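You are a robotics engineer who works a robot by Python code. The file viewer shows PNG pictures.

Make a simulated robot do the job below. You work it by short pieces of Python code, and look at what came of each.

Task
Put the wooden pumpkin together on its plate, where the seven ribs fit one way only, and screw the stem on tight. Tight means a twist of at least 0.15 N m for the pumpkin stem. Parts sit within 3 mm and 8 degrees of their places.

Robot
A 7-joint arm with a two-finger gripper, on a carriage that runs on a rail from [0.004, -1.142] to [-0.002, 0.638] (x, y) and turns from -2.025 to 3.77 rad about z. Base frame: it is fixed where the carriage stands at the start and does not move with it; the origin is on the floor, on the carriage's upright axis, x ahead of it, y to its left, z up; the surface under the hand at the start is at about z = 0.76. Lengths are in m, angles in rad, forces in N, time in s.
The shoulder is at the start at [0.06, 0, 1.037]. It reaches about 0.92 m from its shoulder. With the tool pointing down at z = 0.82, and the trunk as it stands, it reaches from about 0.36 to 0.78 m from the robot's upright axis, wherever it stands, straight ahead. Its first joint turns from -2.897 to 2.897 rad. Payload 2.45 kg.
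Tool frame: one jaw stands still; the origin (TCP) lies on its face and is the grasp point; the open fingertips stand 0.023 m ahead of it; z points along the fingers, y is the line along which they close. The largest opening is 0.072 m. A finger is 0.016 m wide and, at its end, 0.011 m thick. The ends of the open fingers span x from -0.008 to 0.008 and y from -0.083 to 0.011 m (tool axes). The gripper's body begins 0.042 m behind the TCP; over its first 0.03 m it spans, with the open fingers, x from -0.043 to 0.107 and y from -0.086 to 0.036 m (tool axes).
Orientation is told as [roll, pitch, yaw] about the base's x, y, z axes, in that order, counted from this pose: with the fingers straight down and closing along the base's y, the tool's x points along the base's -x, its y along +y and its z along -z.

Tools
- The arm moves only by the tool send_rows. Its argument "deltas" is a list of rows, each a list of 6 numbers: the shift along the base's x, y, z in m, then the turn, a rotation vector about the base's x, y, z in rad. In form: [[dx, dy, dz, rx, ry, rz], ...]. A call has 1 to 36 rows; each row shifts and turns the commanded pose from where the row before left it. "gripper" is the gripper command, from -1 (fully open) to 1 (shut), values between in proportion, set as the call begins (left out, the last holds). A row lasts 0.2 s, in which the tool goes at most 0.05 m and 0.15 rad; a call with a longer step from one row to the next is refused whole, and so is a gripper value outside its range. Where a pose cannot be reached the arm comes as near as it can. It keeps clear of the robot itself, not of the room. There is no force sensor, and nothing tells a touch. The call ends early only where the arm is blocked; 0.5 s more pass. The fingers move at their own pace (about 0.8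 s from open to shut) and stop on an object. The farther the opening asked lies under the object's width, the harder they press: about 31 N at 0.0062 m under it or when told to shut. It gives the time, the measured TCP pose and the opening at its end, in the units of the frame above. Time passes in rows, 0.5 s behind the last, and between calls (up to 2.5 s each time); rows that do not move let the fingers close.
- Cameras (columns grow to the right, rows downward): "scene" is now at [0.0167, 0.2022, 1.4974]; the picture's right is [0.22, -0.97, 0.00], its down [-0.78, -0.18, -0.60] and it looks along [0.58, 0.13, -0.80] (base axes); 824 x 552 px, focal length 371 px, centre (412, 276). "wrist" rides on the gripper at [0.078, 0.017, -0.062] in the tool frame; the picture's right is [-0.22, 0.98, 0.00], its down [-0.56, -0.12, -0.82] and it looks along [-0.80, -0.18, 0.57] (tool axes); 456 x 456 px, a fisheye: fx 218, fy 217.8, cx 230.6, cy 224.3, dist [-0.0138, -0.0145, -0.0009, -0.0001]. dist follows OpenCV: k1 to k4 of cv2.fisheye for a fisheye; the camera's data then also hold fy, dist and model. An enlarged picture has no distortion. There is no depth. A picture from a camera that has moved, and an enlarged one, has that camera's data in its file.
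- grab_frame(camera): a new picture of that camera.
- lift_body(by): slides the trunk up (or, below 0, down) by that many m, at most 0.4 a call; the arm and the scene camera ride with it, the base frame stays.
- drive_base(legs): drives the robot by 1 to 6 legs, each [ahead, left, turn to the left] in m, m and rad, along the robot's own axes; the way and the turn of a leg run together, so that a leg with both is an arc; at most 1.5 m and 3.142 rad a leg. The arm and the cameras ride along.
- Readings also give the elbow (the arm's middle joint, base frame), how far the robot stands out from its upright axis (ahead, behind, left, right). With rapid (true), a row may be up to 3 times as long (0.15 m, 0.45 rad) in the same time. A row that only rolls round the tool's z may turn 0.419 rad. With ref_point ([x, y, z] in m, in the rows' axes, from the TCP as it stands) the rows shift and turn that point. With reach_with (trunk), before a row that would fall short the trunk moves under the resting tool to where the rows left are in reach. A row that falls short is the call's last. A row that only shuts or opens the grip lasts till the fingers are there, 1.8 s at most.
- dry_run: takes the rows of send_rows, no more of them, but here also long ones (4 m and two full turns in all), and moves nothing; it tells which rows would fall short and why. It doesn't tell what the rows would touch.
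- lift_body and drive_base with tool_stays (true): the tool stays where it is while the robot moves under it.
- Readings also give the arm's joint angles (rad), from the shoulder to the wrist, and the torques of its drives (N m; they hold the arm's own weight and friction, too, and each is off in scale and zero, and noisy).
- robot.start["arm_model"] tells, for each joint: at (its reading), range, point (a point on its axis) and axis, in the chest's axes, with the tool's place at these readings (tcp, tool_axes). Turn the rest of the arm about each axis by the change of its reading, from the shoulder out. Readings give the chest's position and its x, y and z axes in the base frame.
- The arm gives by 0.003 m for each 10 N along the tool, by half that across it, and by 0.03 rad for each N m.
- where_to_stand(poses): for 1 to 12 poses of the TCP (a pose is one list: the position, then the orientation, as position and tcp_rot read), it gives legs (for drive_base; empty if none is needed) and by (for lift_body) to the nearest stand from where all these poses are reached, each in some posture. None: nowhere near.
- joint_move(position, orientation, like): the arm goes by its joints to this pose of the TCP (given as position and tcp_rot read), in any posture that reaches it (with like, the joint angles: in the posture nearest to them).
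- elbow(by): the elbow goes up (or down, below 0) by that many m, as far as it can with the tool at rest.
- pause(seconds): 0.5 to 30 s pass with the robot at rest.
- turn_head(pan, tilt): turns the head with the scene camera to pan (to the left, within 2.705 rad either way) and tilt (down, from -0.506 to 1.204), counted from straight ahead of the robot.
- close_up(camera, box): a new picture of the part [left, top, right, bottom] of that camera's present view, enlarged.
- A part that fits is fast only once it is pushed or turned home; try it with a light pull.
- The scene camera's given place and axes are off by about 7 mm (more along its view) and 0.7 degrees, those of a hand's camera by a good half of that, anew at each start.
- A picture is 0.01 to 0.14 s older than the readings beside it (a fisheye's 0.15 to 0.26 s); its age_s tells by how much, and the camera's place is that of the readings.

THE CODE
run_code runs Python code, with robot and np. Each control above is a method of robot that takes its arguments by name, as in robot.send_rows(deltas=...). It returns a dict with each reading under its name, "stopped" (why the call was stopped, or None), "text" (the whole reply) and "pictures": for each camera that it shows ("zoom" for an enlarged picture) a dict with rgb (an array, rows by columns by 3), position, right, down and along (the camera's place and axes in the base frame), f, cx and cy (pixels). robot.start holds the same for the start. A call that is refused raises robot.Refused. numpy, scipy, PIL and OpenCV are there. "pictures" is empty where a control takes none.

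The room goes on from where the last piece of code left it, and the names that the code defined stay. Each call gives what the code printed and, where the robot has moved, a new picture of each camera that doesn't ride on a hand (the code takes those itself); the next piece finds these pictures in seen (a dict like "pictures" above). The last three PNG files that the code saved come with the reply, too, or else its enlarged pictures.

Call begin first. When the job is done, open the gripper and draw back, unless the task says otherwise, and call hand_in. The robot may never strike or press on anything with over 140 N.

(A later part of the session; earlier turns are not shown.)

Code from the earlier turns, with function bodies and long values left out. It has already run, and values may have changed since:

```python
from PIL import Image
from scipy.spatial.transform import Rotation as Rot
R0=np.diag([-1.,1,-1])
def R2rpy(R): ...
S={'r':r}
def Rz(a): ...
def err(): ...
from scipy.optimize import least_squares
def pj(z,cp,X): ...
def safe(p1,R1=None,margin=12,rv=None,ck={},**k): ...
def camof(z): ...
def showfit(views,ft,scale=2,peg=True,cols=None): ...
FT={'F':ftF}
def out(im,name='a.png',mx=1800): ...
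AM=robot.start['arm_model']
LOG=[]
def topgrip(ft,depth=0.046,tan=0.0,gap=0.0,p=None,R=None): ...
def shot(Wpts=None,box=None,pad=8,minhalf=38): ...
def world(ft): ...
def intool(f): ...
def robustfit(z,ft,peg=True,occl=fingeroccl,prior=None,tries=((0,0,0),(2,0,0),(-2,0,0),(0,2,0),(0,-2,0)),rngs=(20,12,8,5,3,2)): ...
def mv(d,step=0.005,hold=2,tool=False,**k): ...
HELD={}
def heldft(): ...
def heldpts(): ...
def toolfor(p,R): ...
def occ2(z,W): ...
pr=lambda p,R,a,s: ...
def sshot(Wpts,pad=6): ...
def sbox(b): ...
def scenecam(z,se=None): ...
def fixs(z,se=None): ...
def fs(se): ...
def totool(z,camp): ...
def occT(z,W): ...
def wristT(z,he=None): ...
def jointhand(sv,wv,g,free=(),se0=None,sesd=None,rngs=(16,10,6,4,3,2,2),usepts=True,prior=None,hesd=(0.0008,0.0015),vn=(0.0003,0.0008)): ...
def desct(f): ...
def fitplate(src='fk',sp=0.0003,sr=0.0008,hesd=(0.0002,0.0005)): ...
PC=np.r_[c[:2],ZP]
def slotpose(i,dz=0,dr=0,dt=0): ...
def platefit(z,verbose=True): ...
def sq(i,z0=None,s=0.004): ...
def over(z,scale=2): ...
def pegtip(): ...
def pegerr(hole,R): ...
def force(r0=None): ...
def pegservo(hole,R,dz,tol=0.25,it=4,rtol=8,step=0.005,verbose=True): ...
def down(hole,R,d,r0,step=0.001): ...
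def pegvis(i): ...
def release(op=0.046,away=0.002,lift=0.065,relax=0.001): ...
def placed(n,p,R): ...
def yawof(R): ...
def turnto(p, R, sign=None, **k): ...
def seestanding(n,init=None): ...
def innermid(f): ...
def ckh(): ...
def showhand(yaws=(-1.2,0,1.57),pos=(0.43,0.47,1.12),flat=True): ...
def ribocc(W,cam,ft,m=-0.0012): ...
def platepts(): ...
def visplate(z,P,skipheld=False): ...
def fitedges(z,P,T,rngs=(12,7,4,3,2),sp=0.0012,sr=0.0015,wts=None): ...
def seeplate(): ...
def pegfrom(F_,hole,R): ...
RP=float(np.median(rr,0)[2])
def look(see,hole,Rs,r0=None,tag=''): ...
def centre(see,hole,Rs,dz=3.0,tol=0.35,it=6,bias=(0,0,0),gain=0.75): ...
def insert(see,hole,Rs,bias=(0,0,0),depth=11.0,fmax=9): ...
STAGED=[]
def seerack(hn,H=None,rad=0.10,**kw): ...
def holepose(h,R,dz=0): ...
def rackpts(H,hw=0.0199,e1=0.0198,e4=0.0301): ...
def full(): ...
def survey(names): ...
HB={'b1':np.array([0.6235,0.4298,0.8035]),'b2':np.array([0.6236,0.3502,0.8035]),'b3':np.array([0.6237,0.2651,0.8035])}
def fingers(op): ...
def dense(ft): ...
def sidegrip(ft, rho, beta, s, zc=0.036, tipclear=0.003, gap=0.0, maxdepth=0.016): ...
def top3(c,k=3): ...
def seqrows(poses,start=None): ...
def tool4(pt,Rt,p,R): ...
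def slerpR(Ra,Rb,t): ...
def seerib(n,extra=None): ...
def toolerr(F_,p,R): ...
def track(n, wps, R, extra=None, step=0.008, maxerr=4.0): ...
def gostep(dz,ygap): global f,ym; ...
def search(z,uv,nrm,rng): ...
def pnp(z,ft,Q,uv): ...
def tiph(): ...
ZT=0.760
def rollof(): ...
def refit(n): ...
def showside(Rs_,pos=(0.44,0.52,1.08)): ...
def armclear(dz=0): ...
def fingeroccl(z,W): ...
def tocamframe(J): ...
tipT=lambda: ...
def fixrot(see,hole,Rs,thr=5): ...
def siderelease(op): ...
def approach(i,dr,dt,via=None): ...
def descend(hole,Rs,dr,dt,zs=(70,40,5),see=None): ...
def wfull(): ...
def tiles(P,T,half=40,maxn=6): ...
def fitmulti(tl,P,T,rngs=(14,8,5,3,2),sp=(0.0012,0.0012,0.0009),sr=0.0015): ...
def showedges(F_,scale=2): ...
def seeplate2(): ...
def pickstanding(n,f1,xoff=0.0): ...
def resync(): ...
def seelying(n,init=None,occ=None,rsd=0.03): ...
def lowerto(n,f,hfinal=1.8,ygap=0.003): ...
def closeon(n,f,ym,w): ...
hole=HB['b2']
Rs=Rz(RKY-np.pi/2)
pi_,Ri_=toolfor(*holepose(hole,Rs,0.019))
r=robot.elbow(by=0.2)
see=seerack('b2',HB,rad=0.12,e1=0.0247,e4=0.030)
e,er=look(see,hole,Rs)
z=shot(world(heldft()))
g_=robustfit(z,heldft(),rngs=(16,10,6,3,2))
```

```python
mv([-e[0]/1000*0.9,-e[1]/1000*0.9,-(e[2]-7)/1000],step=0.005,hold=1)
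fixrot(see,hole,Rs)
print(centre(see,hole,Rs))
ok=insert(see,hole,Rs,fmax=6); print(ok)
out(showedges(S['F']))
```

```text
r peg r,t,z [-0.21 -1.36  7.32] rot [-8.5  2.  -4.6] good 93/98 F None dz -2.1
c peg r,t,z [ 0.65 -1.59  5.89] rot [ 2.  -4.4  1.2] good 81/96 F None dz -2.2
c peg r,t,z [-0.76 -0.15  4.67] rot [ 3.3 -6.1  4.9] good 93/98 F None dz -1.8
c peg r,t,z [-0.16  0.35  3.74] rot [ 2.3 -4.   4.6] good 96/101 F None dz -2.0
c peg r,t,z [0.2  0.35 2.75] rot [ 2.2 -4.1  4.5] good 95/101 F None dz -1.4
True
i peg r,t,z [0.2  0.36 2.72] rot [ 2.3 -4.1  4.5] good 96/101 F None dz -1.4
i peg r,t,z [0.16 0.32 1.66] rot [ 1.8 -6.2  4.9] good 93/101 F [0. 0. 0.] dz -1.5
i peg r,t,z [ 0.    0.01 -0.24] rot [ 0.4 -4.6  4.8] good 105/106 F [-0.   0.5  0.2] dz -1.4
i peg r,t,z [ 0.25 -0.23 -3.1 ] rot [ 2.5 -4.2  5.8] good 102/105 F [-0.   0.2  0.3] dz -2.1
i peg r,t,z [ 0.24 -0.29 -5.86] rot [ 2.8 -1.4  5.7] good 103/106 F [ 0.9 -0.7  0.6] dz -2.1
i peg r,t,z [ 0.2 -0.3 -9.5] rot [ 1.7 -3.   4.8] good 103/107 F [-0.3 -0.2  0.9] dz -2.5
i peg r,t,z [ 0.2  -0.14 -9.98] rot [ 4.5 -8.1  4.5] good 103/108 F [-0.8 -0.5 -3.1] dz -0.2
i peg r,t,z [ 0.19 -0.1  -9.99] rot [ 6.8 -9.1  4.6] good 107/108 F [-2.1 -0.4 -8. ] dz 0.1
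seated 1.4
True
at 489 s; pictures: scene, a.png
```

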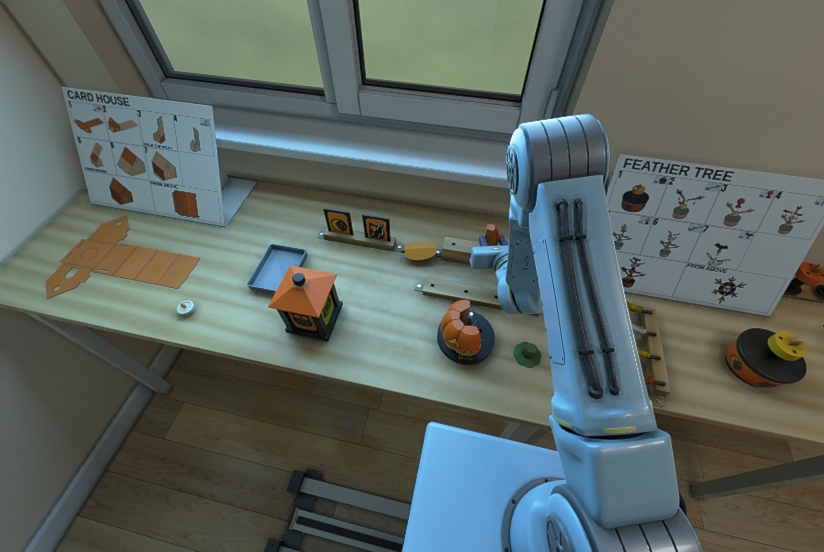

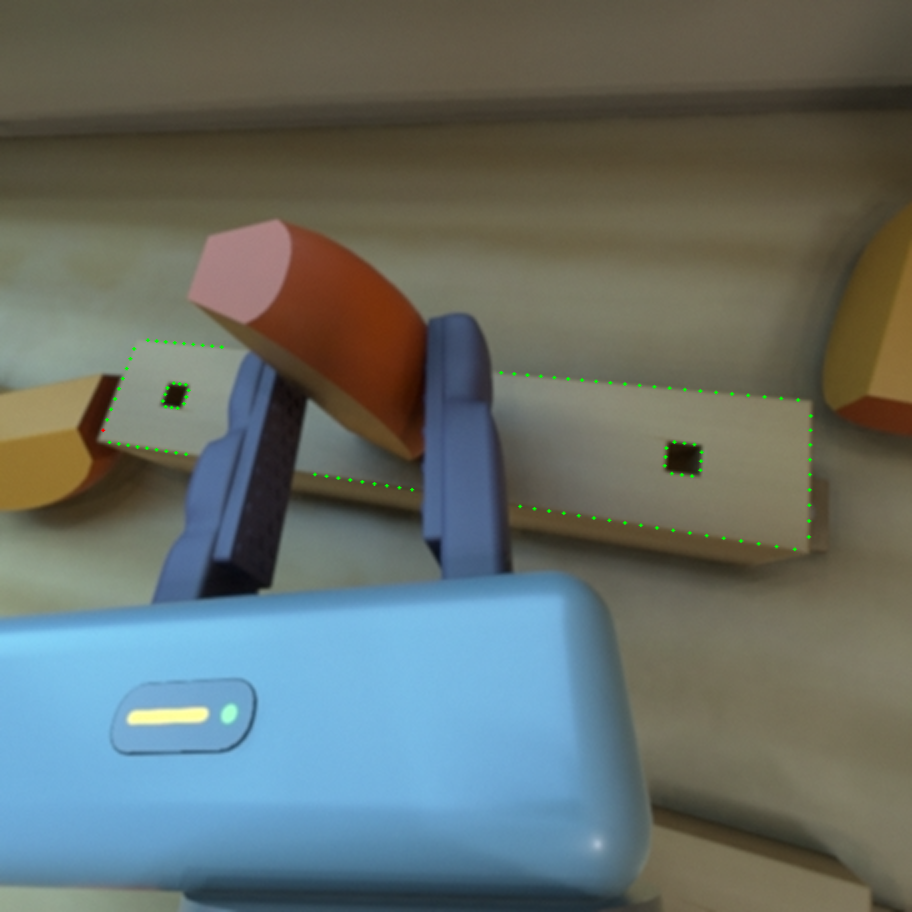

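```python
siderelease(0.054); placed('F',*holepose(hole,Rs)); STAGED.append('F')
pg,Rg=topgrip(FT['F'],gap=0.003); print(pg,R2rpy(Rg))
safe([0.58,0.35,1.0],Rg,ck=dict(op=0.054),rstep=0.1)
mv([0,0,0.002],hold=2); resync()
safe(pg+[0,0,0.062],Rg,ck=dict(op=0.054),hold=2,margin=6)
z,f1=seestanding('F'); out(showfit([z],f1,peg=False))
```

```text
opening 0.0538
[0.6236 0.3636 0.8575] [0.    0.    0.003]
  clear {'F': 76.5, 'sill': 110.8, 'S3': 134.6, 'rackB': 143.9}
t 500.8 p [0.579, 0.3508, 0.9991] rpy [0.006, 0.0, 0.013] op 0.0538 q [-0.789, 0.73, -0.778, 1.63, -2.227, -1.204, -3.0] stop None
  err mm,rad [-1.   0.8 -0.9] [0.006 0.    0.01 ]
resync [-1.4403 -0.082  -2.471 ] [1.2369 1.5415 5.7118]
  clear {'F': 16.3, 'sill': 79.0, 'rackB': 92.8, 'Rr': 125.2}
t 502.5 p [0.6242, 0.3642, 0.9195] rpy [-0.004, -0.002, 0.004] op 0.0538 q [-0.696, 0.925, -0.691, 1.484, -2.173, -1.141, -3.012] stop None
  err mm,rad [ 0.6408  0.5859 -0.0277] [-0.004 -0.002  0.001]
score (69, 86) rms 0.39
inner top [ 0.5964 -3.5    37.8292] inner bottom [  0.6376  -3.1033 114.8559] peg tip [  0.517  -13.6597 125.9536] rot mrad [ -5.1536   0.504  -11.918 ]
at 503 s; pictures: scene, a.png
```

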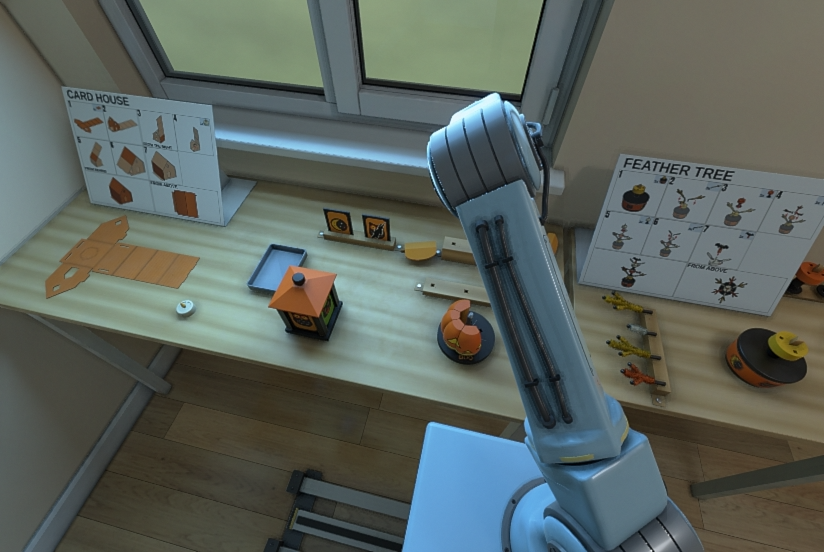

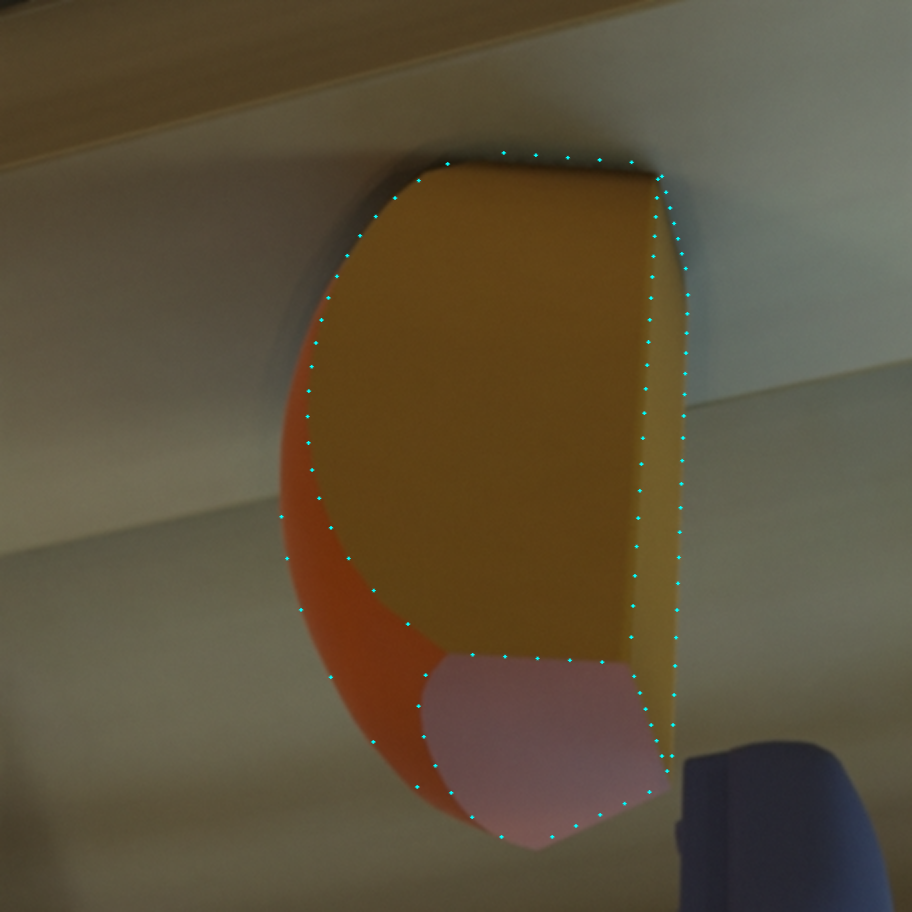

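```python
safe([0.60,0.36,1.0],Rg,ck=dict(op=0.054),quiet=True)
safe([0.48,0.36,1.15],Rz(0.3)@R0,ck=dict(op=0.054))
def jmove(p,R,like):
    r=robot.joint_move(position=list(map(float,p)),orientation=list(map(float,R2rpy(R))),like=list(map(float,like))); S['r']=r; S['cmd']=(np.array(p,float),R); print(r['text'][:330]); return r
jmove([0.48,0.36,1.15],Rz(0.3)@R0,[-0.4,0.35,-0.1,1.6,-0.1,1.2,-0.3])
mv([0,0,0.002],hold=2); print(err())
```

```text
clear {'F': 29.5, 'sill': 88.6, 'rackB': 106.2, 'Rr': 136.0}
  clear {'F': 112.3, 'sill': 154.0, 'wall': 180.1, 'rackB': 188.4}
t 505.1 p [0.4789, 0.3606, 1.1509] rpy [-0.003, -0.001, 0.302] op 0.0538 q [-1.007, 0.323, -0.806, 1.717, -2.489, -1.426, -2.899] stop None
  err mm,rad [-1.1  0.6  0.9] [-0.0026 -0.0018  0.002 ]
time_s: 512.5
position: [0.4808, 0.3597, 1.1501]
tcp_rot: [0.002, -0.001, 0.301]
opening: 0.0538
joint angles: [-0.627, 0.262, -0.311, 1.71, -0.311, 1.4, -0.41]
joint torques: [3.04, -14.1, -0.91, -7.8, 0.0, 0.03, -0.12]
elbow: [0.1804, 0.2631, 1.4189]
trunk travel left (down, up): [-0.52, 0.07]
robot x, y, heading: [-0.0008, 0.
(array([ 0.5, -0.5,  0.9]), array([ 0.0022, -0.0004,  0.002 ]))
at 513 s; pictures: scene
```

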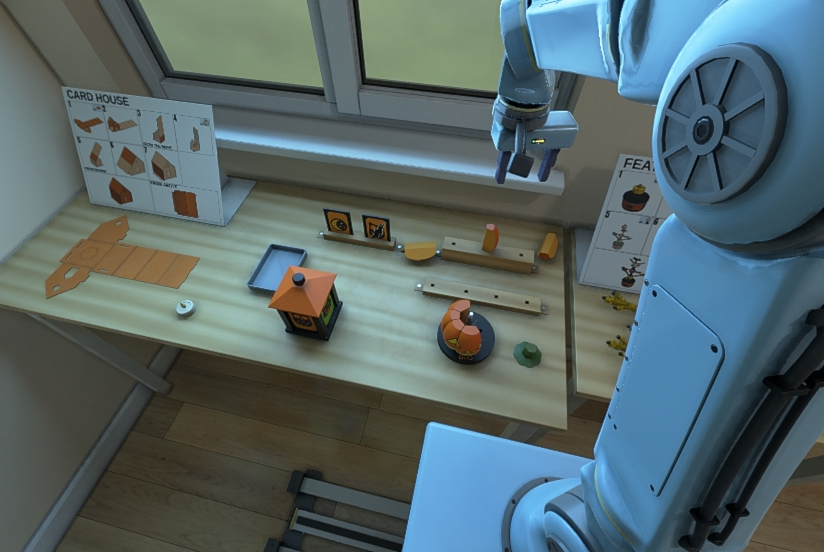

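```python
safe([0.58,0.35,1.0],Rg,ck=dict(op=0.054),quiet=True)
safe(pg+[0,0,0.062],Rg,ck=dict(op=0.054),hold=3,margin=6)
z,f1=seestanding('F')
pickstanding('F',f1,xoff=-0.004)
```

```text
clear {'F': 98.8, 'sill': 158.3, 'rackB': 174.0, 'S3': 174.7}
  clear {'F': 16.3, 'sill': 79.0, 'rackB': 92.8, 'Rr': 125.2}
t 516.1 p [0.624, 0.3625, 0.9191] rpy [0.004, 0.002, 0.001] op 0.0538 q [-0.461, 0.833, -0.281, 1.48, 0.005, 1.018, -0.187] stop None
  err mm,rad [ 0.4408 -1.1141 -0.4277] [ 0.004  0.002 -0.002]
score (72, 86) rms 0.38
inner top [ 1.191  -1.5696 39.1173] inner bottom [  0.9086  -1.7519 116.1443] peg tip [  0.7082 -12.391  127.1616] rot mrad [  2.3938  -3.6483 -15.0781]
score (45, 64) rms 0.49
inner top [ -5.2545  -3.9548 -21.9669] inner bottom [-5.3052 -4.0584 55.0607] peg tip [ -5.3673 -14.6873  66.0894] rot mrad [ 1.3468 -0.6555 -5.1657]
opening 0.0416
opening 0.0331
score (37, 47) rms 0.49
inner top [ -2.4156   1.0155 -23.6009] inner bottom [-2.4926  0.7287 53.4262] peg tip [-2.5597 -9.9264 64.4297] rot mrad [ 3.7251 -0.9895 -5.2899]
at 522 s; pictures: scene, a.png
```

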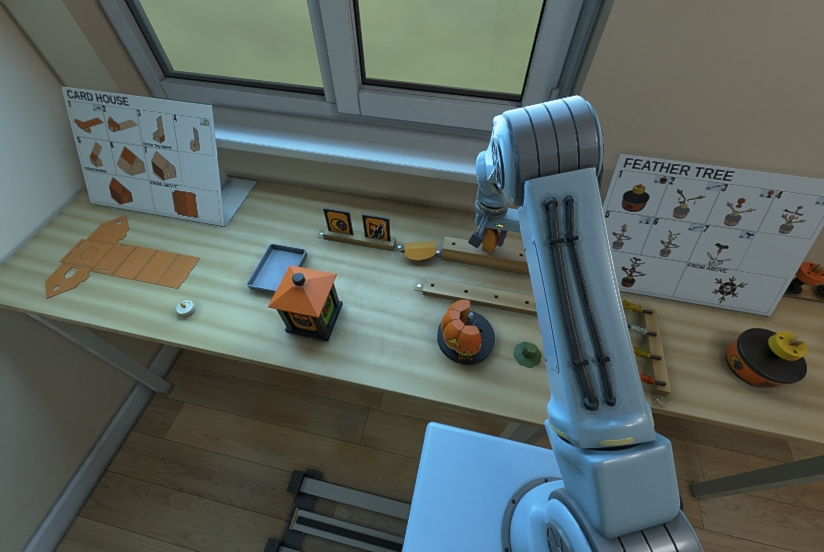

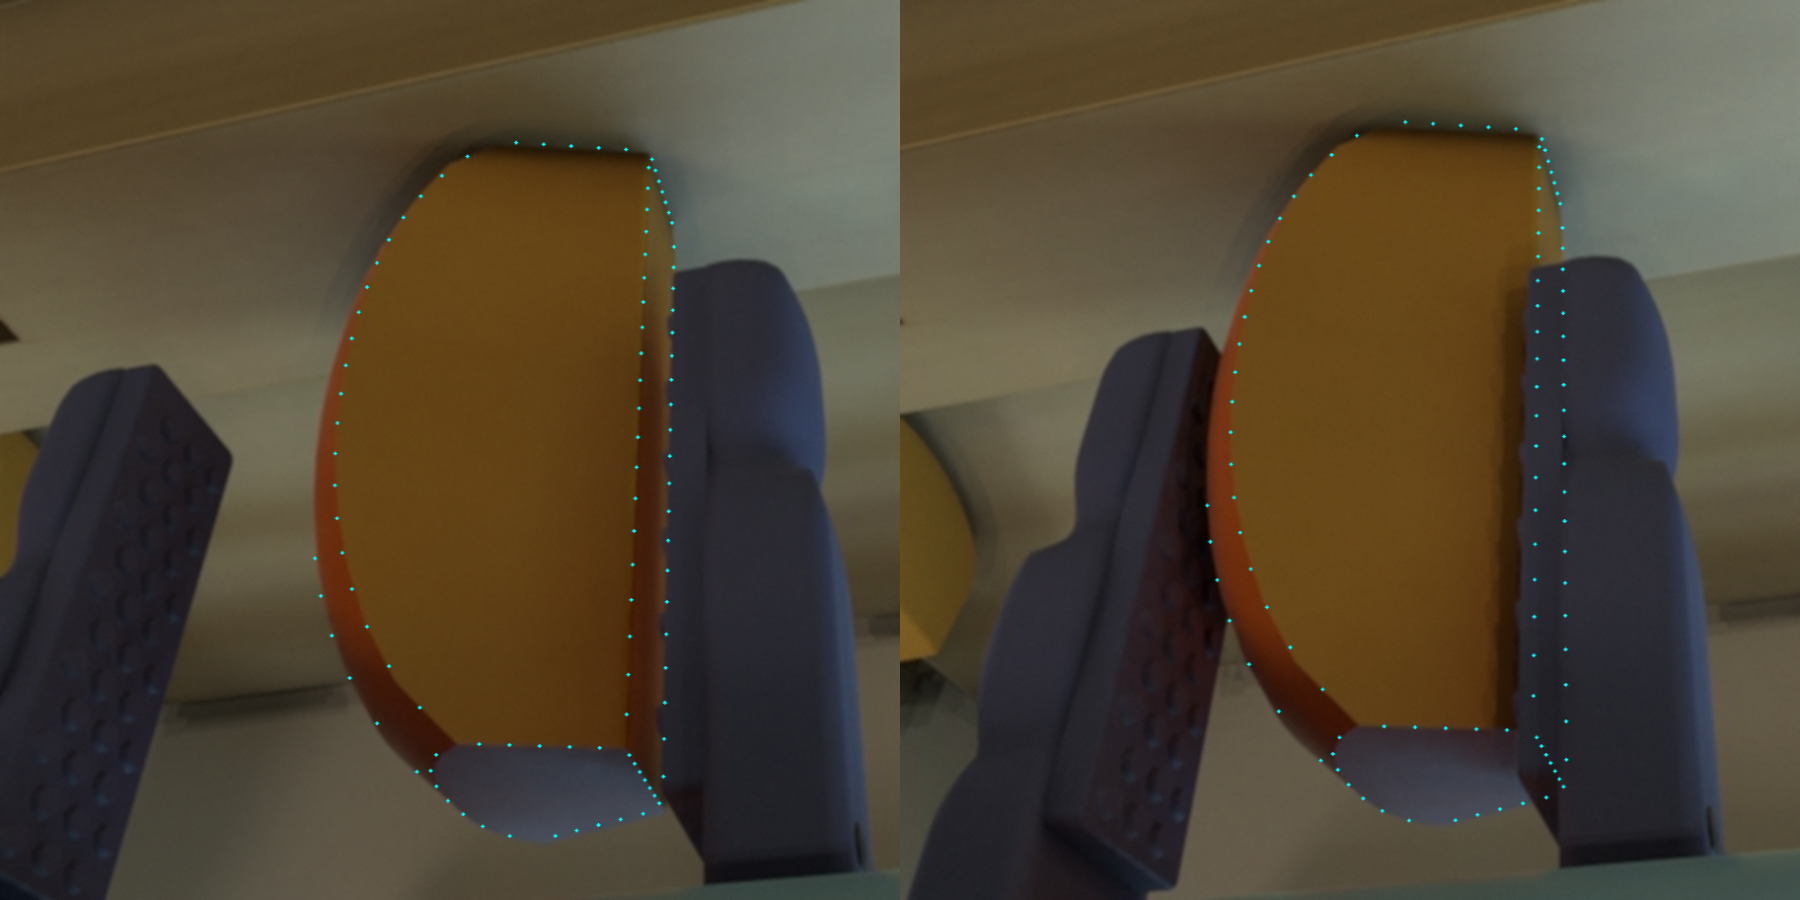

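```python
STAGED.remove('F'); r0=S['r']
mv([0,0,0.018],step=0.004,hold=1); print(force(r0),S['r']['opening'])
mv([0,0,0.09],step=0.025,hold=0)
J=showhand(yaws=(0.4,1.57))
```

```text
[ 0.1 -0.6  0.9] 0.0331
  clear {'rackB': 108.0, 'sill': 118.0, 'S3': 138.2, 'L': 151.2}
  clear {'S1': 206.9, 'S3': 208.3, 'B': 210.6, 'rod': 211.4}
inner top [ -2.4156   1.0155 -23.6009] inner bottom [-2.4926  0.7287 53.4262] peg tip [-2.5597 -9.9264 64.4297] rot mrad [ 3.7251 -0.9895 -5.2899]
n [89, 74, 54] rms 0.52 {} sd [0.27 0.18 0.23] [1.7 2.1 2.8] 
 se [-0.6608  3.8437  2.2575 -7.9012  1.3774  3.0225] dh [-0.0673 -0.0321 -0.0045  0.0312 -0.0448 -0.0614]
inner top [ -2.6024   0.9669 -23.5722] inner bottom [-2.9219  0.5425 53.4537] peg tip [ -3.0156 -10.1322  64.4378] rot mrad [ 5.5185 -4.1351 -4.5216]
[-0.0782 -0.4616 -0.4774 -0.1758  0.6641  0.6437]
at 529 s; pictures: scene, a.png
```

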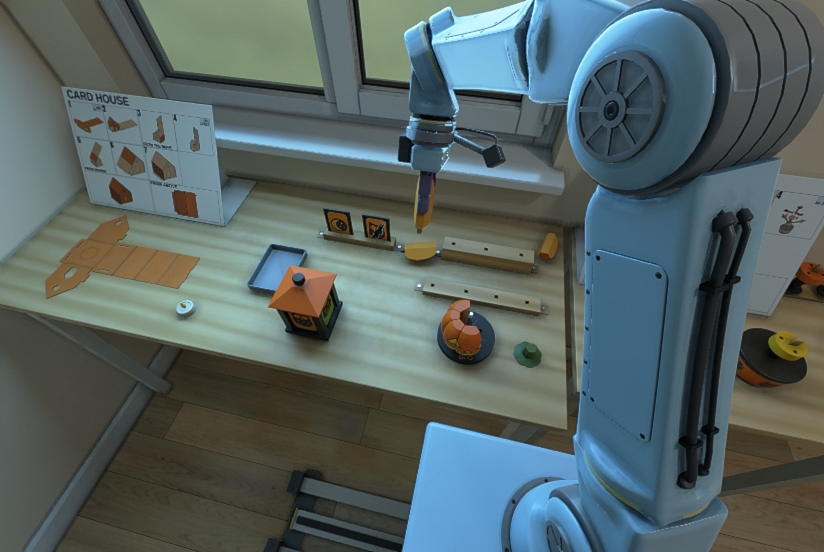

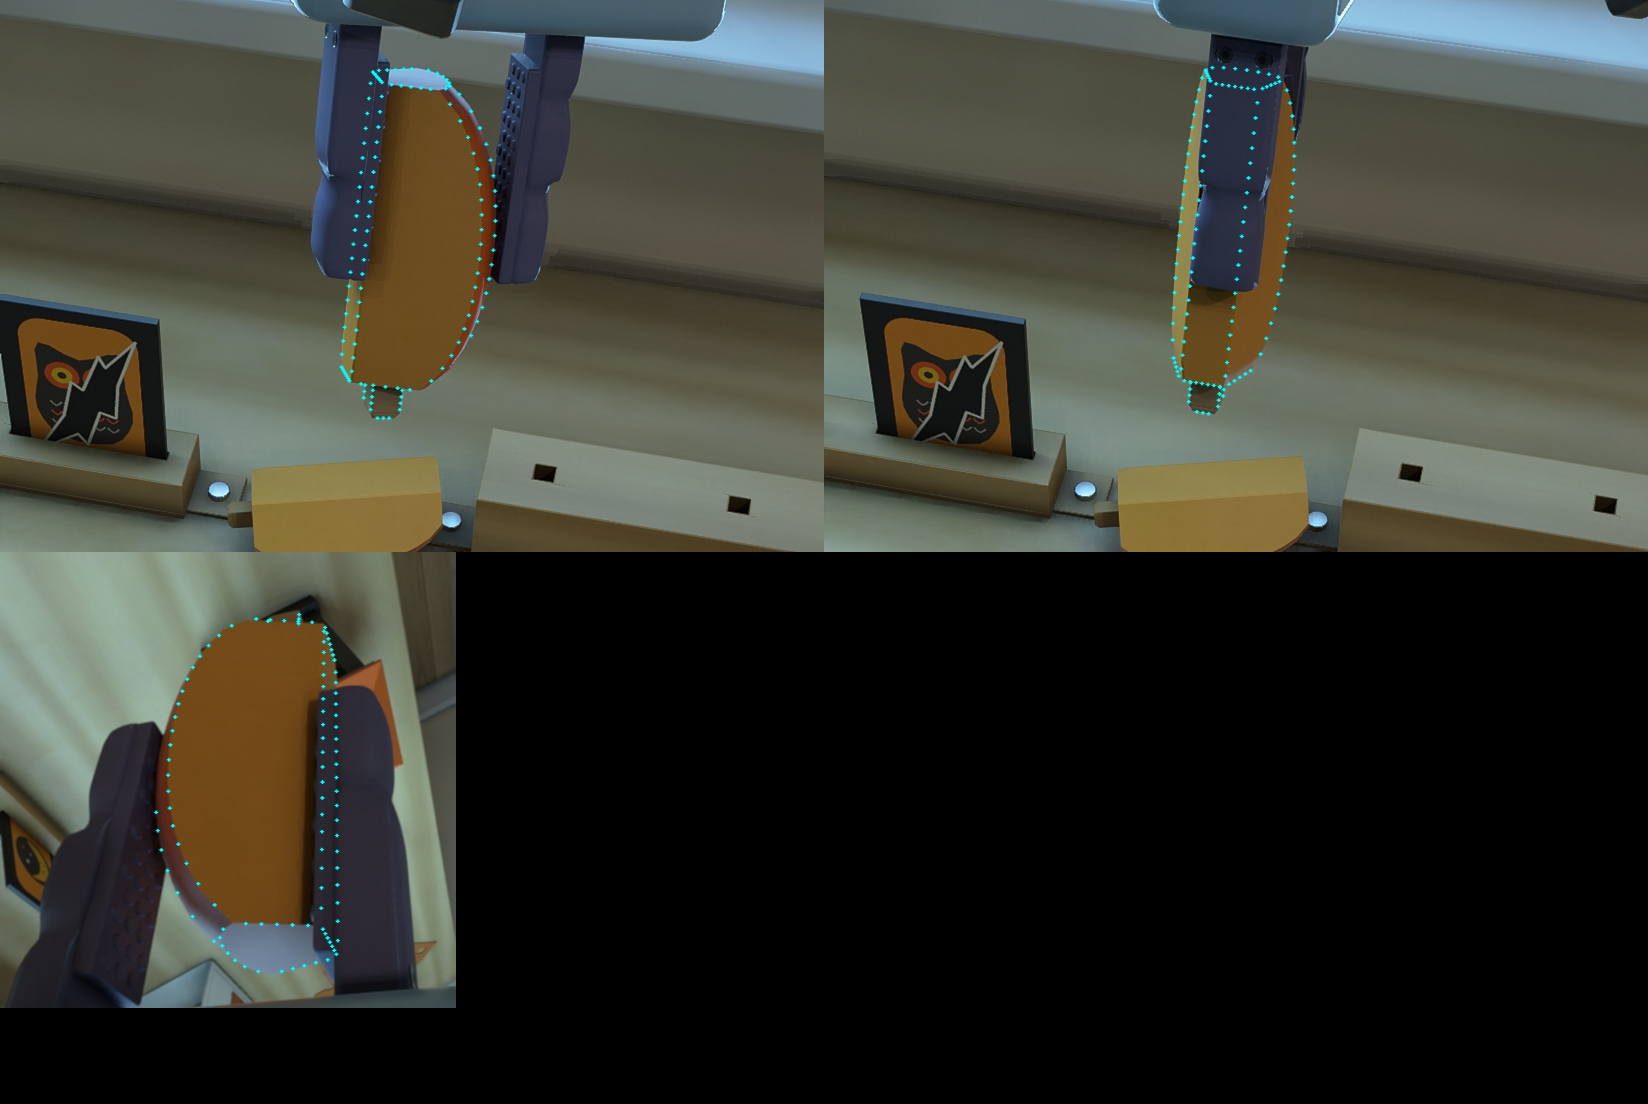

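```python
hole,Rs=approach(3,4,-2)
out(showedges(S['F']),'b.png')
```

```text
clear {'rod': 45.7, 'S3': 49.4, 'S1': 57.6, 'B': 66.2}
t 530.6 p [0.4234, 0.3581, 0.9665] rpy [0.009, 0.0, 1.454] op 0.0331 q [-0.377, 0.389, 0.059, 2.169, -0.213, 0.688, -1.171] stop None
  err mm,rad [-0.4138  1.5776 -0.6027] [0.0045 0.003  0.0036]
elbow [0.2567 0.2723 1.3844] wrist [0.4261 0.356  1.1182] {'rod': 88.4, 'S3': 100.1, 'S1': 103.1}
r peg r,t,z [ 4.82 -0.6  96.03] rot [2.1 2.9 4.6] good 100/101 F None dz -1.1
 peg r,t,z [ 4.82 -0.6  96.03] rot [2.  3.  4.6] good 100/101 F None dz -1.1
at 531 s; pictures: scene, b.png
```

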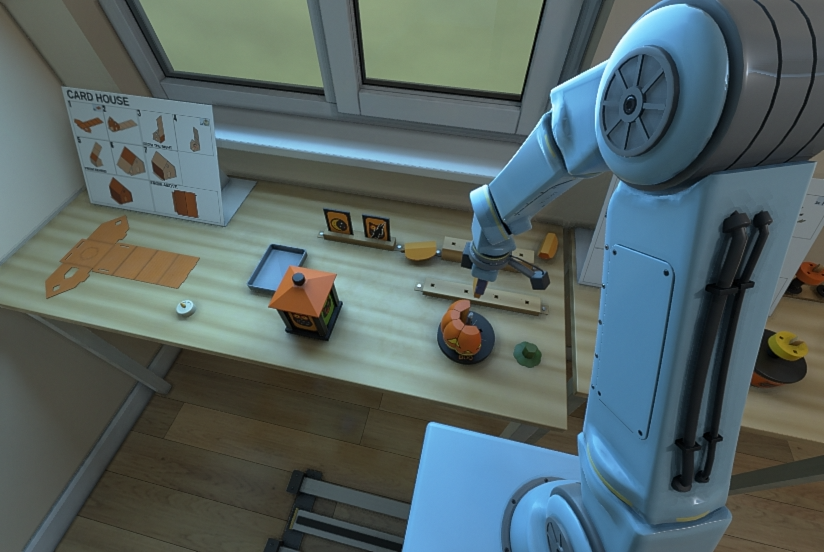

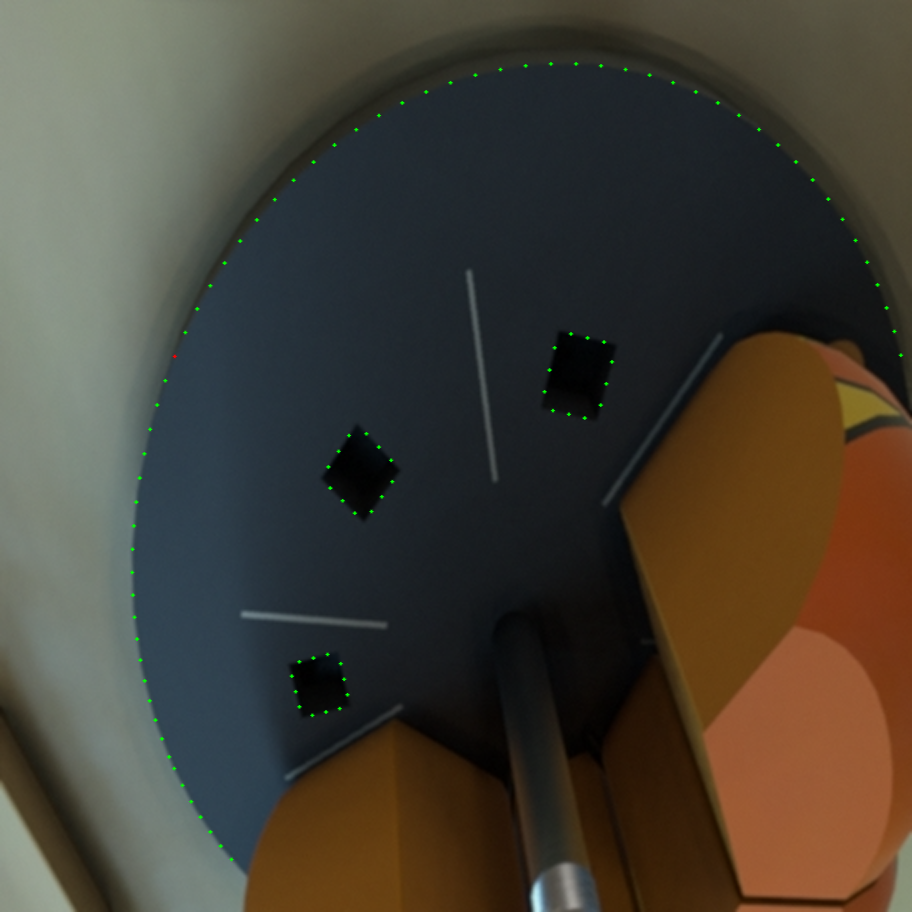

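```python
descend(hole,Rs,4,-2,see=seeplate2)
```

```text
d peg r,t,z [ 4.85 -0.62 96.06] rot [2.  3.2 4.5] good 82/99 F None dz -1.1
d peg r,t,z [ 4.68 -0.78 96.41] rot [2.4 4.4 3. ] good 82/99 F None dz -1.3
d peg r,t,z [ 3.92 -2.19 96.4 ] rot [3.3 3.3 3.3] good 82/99 F None dz -1.1
d peg r,t,z [ 3.8  -3.23 71.32] rot [1.8 3.7 2.6] good 83/101 F None dz -0.2
d peg r,t,z [ 4.14 -3.01 70.98] rot [1.9 2.7 3.9] good 83/101 F None dz 0.1
d peg r,t,z [ 3.9  -2.   70.89] rot [1.3 4.4 3.1] good 84/101 F None dz -0.7
d peg r,t,z [ 3.14 -1.07 42.99] rot [1.8 2.9 3.3] good 77/95 F None dz 1.0
d peg r,t,z [ 4.28 -1.57 40.94] rot [2.1 3.7 2.7] good 78/95 F None dz 0.7
d peg r,t,z [ 5.05 -1.61  4.49] rot [3.1 1.6 3. ] good 57/76 F None dz -0.3
at 538 s; pictures: scene, b.png
```

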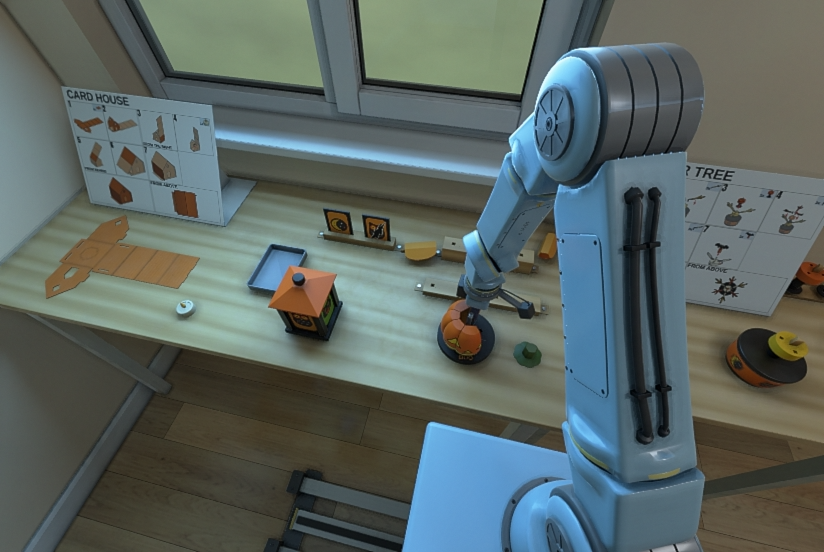

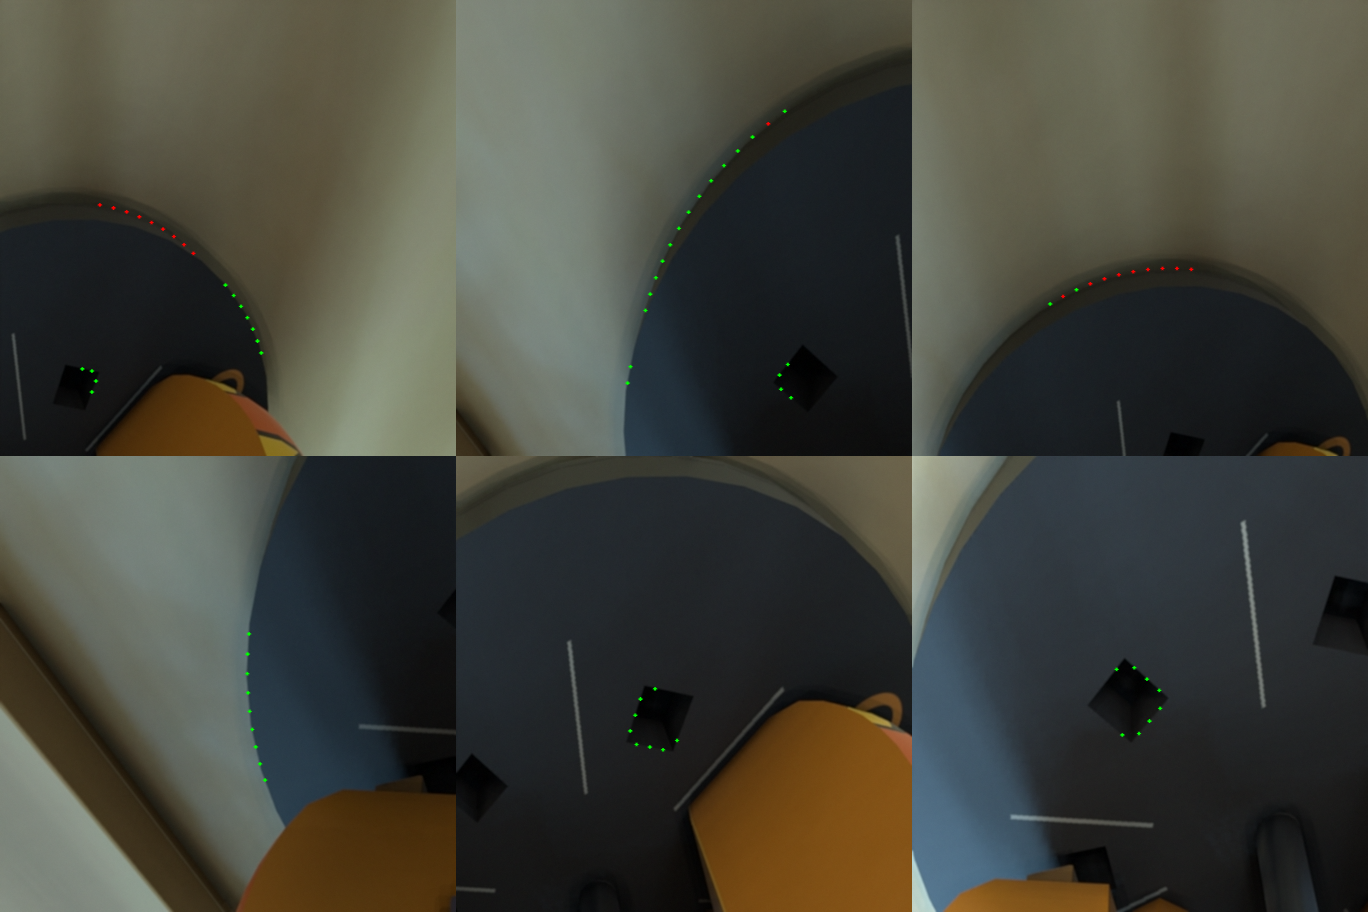

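```python
look(seeplate,hole,Rs,tag='p1')
print(centre(seeplate2,hole,Rs,dz=3.5))
look(seeplate,hole,Rs,tag='p1')
z=shot(np.array([hole]),minhalf=38); out(Image.fromarray(z['rgb']).resize((912,912)) if False else np.array(Image.fromarray(z['rgb']).resize((912,912))))
```

```text
p1 peg r,t,z [ 5.05 -1.49  4.27] rot [3.3 1.4 3.2] good 39/79 F None dz -0.3
c peg r,t,z [ 5.05 -1.61  4.48] rot [3.1 1.6 2.9] good 57/76 F None dz -0.3
c peg r,t,z [ 0.66 -0.83  3.75] rot [1.4 4.1 3.4] good 58/78 F None dz -0.2
c peg r,t,z [-0.66  0.57  2.64] rot [2.1 3.6 4.6] good 59/78 F None dz -0.6
c peg r,t,z [ 0.08 -2.56  1.4 ] rot [1.5 3.7 4.1] good 16/78 F None dz -0.3
c peg r,t,z [-0.06  1.32  5.05] rot [1.7 2.9 3.8] good 61/81 F None dz -0.6
c peg r,t,z [ 1.17 -0.08  2.67] rot [1.6 3.3 3.6] good 18/78 F None dz -0.4
False
p1 peg r,t,z [-0.17  1.74  4.37] rot [2.3 1.8 5.4] good 32/86 F None dz 0.1
at 542 s; pictures: scene, a.png
```

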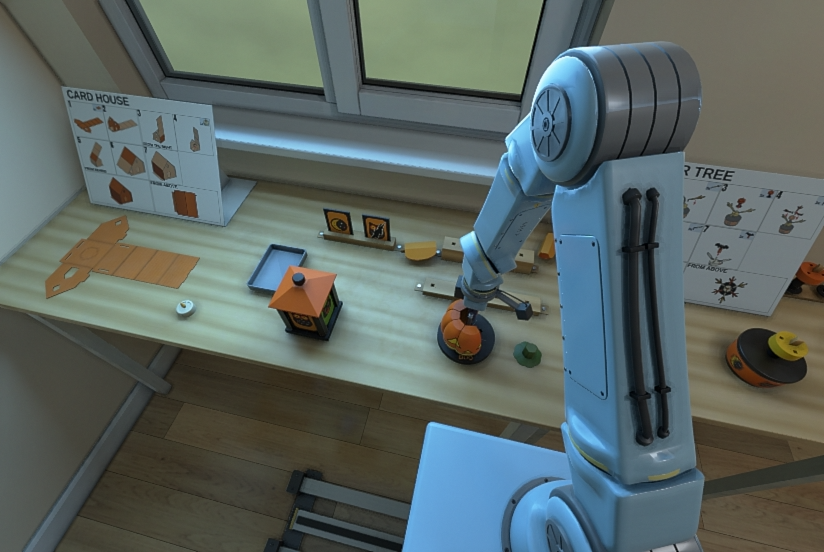

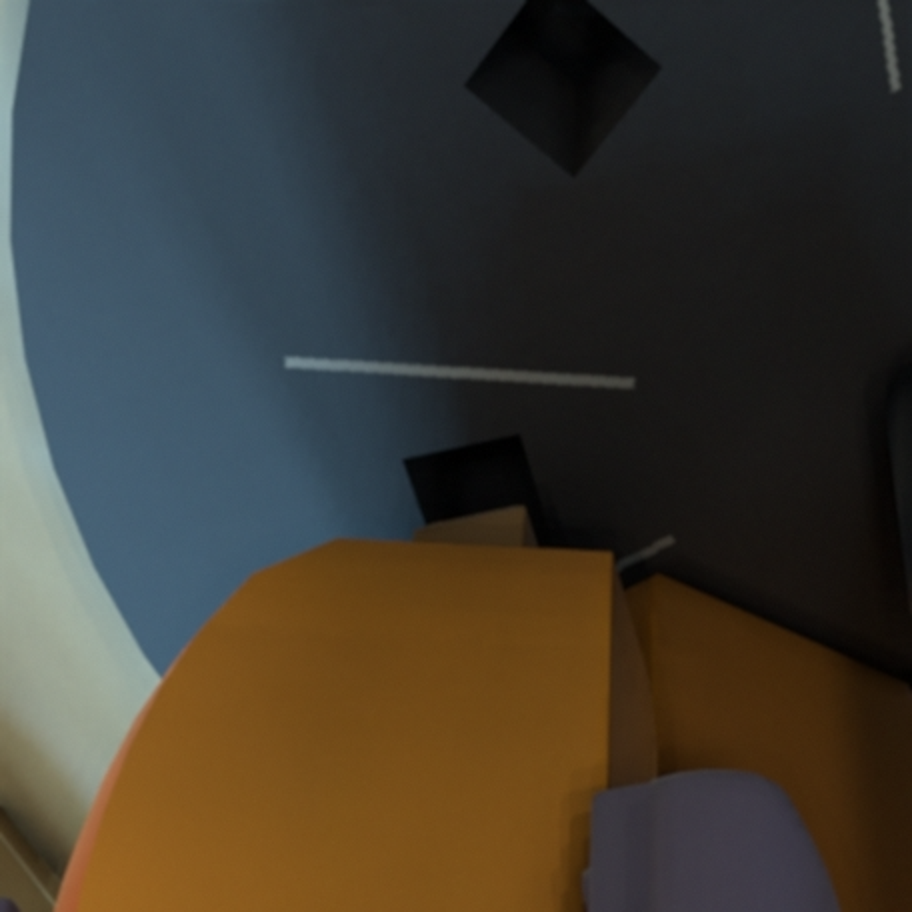

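```python
def fitmulti0(tl,P,T,x0,rngs=(14,8,5,3,2),sp=(0.0015,0.0015,0.0012),sr=0.0015):
    tp,tR=tl[0][0]['avg']; cp,cR=camof(tl[0][0]); x=np.array(x0,float)
    def cm(x):
        Rr=Rot.from_rotvec(x[3:]).as_matrix(); return tp+x[:3]+Rr@(cp-tp),Rr@cR
    for rng in rngs:
        ob=[]
        for z,ix in tl:
            uv=pj(z,cm(x),P[ix]); t=pj(z,cm(x),P[ix]+1e-4*T[ix])-uv; t/=np.linalg.norm(t,axis=1)[:,None]; nr=np.c_[-t[:,1],t[:,0]]
            off,ok=search(z,uv,nr,rng); ob.append((z,ix,uv+off[:,None]*nr,nr,ok))
        def f(x):
            r_=np.concatenate([((pj(z,cm(x),P[ix][ok])-m[ok])*nr[ok]).sum(1) for z,ix,m,nr,ok in ob]); c_=max(0.8,rng/5)
            return np.r_[np.sign(r_)*c_*np.sqrt(np.log1p((r_/c_)**2))/1.5,x[:3]/sp,x[3:]/sr]
        s=least_squares(f,x,x_scale=1e-3); x=s.x
    good=[];sub=[]
    for z,ix,m,nr,ok in ob:
        r_=((pj(z,cm(x),P[ix])-m)*nr).sum(1); g=ok&(np.abs(r_)<1.3); good.append(g); o=dict(z); o['position']=cm(x)[0]; o['right'],o['down'],o['along']=cm(x)[1].T; sub.append(dict(z=o,P=P[ix],good=g))
    return dict(x=x,good=np.concatenate(good),sub=sub,sd=np.sqrt(np.diag(np.linalg.inv(s.jac.T@s.jac))),tool=(tp+x[:3],Rot.from_rotvec(x[3:]).as_matrix()@tR))
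def seeplate3():
    P,T,kd=platepts(); wf=wfull(); cam=wf['position']
    wall=(kd==1)&(((cam-P)[:,:2]*(P-PC)[:,:2]).sum(1)/RP>-0.002)
    Pw=P[wall].copy(); Pw[:,2]=ZT+0.0003; P=np.vstack([P,Pw]); T=np.vstack([T,T[wall]])
    vis=visplate(wf,P); P,T=P[vis],T[vis]; tl=tiles(P,T); best=None
    starts=[S.get('x3',np.zeros(6)),np.zeros(6)]+[np.r_[d,0,0,0]*0.0013 for d in ((1,0,0),(-1,0,0),(0,1,0),(0,-1,0),(0,0,1),(0,0,-1))]
    for k,x0 in enumerate(starts):
        F_=fitmulti0(tl,P,T,x0,rngs=(9,6,4,3,2) if k!=1 else (14,8,5,3,2))
        if best is None or F_['good'].sum()>best['good'].sum(): best=F_
        if k>=1 and best['good'].mean()>0.65: break
    S['x3']=best['x']; return best
e,er=look(seeplate3,hole,Rs,tag='p3'); print(S['F']['x']*1000,S['F']['sd']*1000); out(showedges(S['F']))
print(force(LOG[-6][0]))
```

```text
p3 peg r,t,z [-0.12  1.75  4.24] rot [1.9 1.5 5.8] good 91/112 F None dz 0.1
[-0.1623  1.1195  0.0237 -0.3302  0.1669 -0.7144] [0.1129 0.1106 0.162  1.4439 1.4401 1.2913]
[-1.5 -0.6  0.8]
at 542 s; pictures: a.png
```

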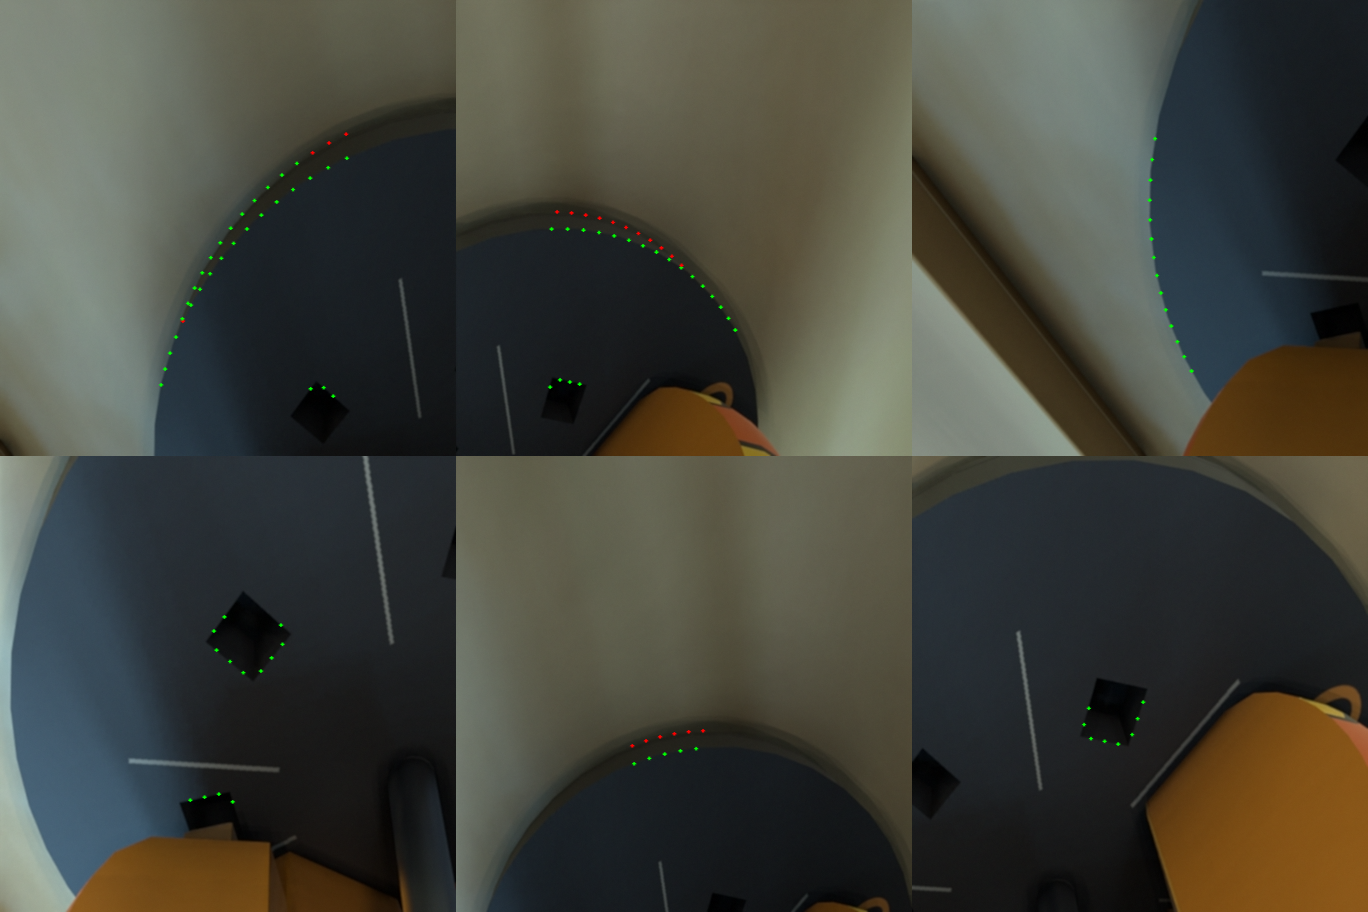

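```python
c_ok=centre(seeplate3,hole,Rs,dz=3.5); print(c_ok)
if c_ok:
    ok=insert(seeplate3,hole,Rs,fmax=7); print(ok)
z=shot(np.array([hole,hole+[0,0,0.05]]),minhalf=60); out(np.array(Image.fromarray(z['rgb']).resize((912,912))))
```

```text
c peg r,t,z [-0.12  1.75  4.24] rot [1.9 1.5 5.8] good 91/112 F None dz 0.1
c peg r,t,z [-0.8   0.56  5.06] rot [0.9 4.  3.3] good 89/111 F None dz -0.5
c peg r,t,z [-0.82  0.5   4.08] rot [1.  4.1 3.2] good 88/109 F None dz -0.4
c peg r,t,z [ 0.42 -0.07  3.13] rot [1.7 2.4 3.2] good 89/109 F None dz 0.1
c peg r,t,z [ 0.34 -0.22  3.12] rot [1.2 3.5 3.6] good 88/109 F None dz -0.6
True
i peg r,t,z [ 0.35 -0.21  3.11] rot [1.2 3.5 3.6] good 88/109 F None dz -0.6
i peg r,t,z [-0.62 -0.54  2.14] rot [1.2 3.8 4.5] good 87/109 F [0. 0. 0.] dz 0.1
i peg r,t,z [ 0.09 -0.31 -0.43] rot [1.5 4.7 3.3] good 91/111 F [-1.5  0.2  1.6] dz -0.5
i peg r,t,z [ 0.46 -0.09 -2.25] rot [2.1 3.9 3.7] good 91/111 F [-1.2 -0.1  1.3] dz -0.9
i peg r,t,z [ 0.04  0.25 -5.2 ] rot [0.8 2.4 2.5] good 90/111 F [-1.1 -0.3  1.3] dz -0.6
i peg r,t,z [ 0.04  0.27 -7.86] rot [1.5 1.9 3.5] good 87/109 F [-0.9  0.1  1.1] dz -0.4
i peg r,t,z [  0.42   0.3  -10.3 ] rot [ 2.  -0.1  3.7] good 85/109 F [-1.4  0.6 -2. ] dz 0.9
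i peg r,t,z [  0.46   0.3  -10.39] rot [ 1.7 -2.5  4. ] good 87/108 F [-0.4  0.4 -4.7] dz 2.4
i peg r,t,z [  0.49   0.27 -10.5 ] rot [ 1.7 -2.3  3.1] good 85/108 F [-0.6 -0.2 -7. ] dz 3.7
seated 3.4
True
at 551 s; pictures: scene, a.png
```

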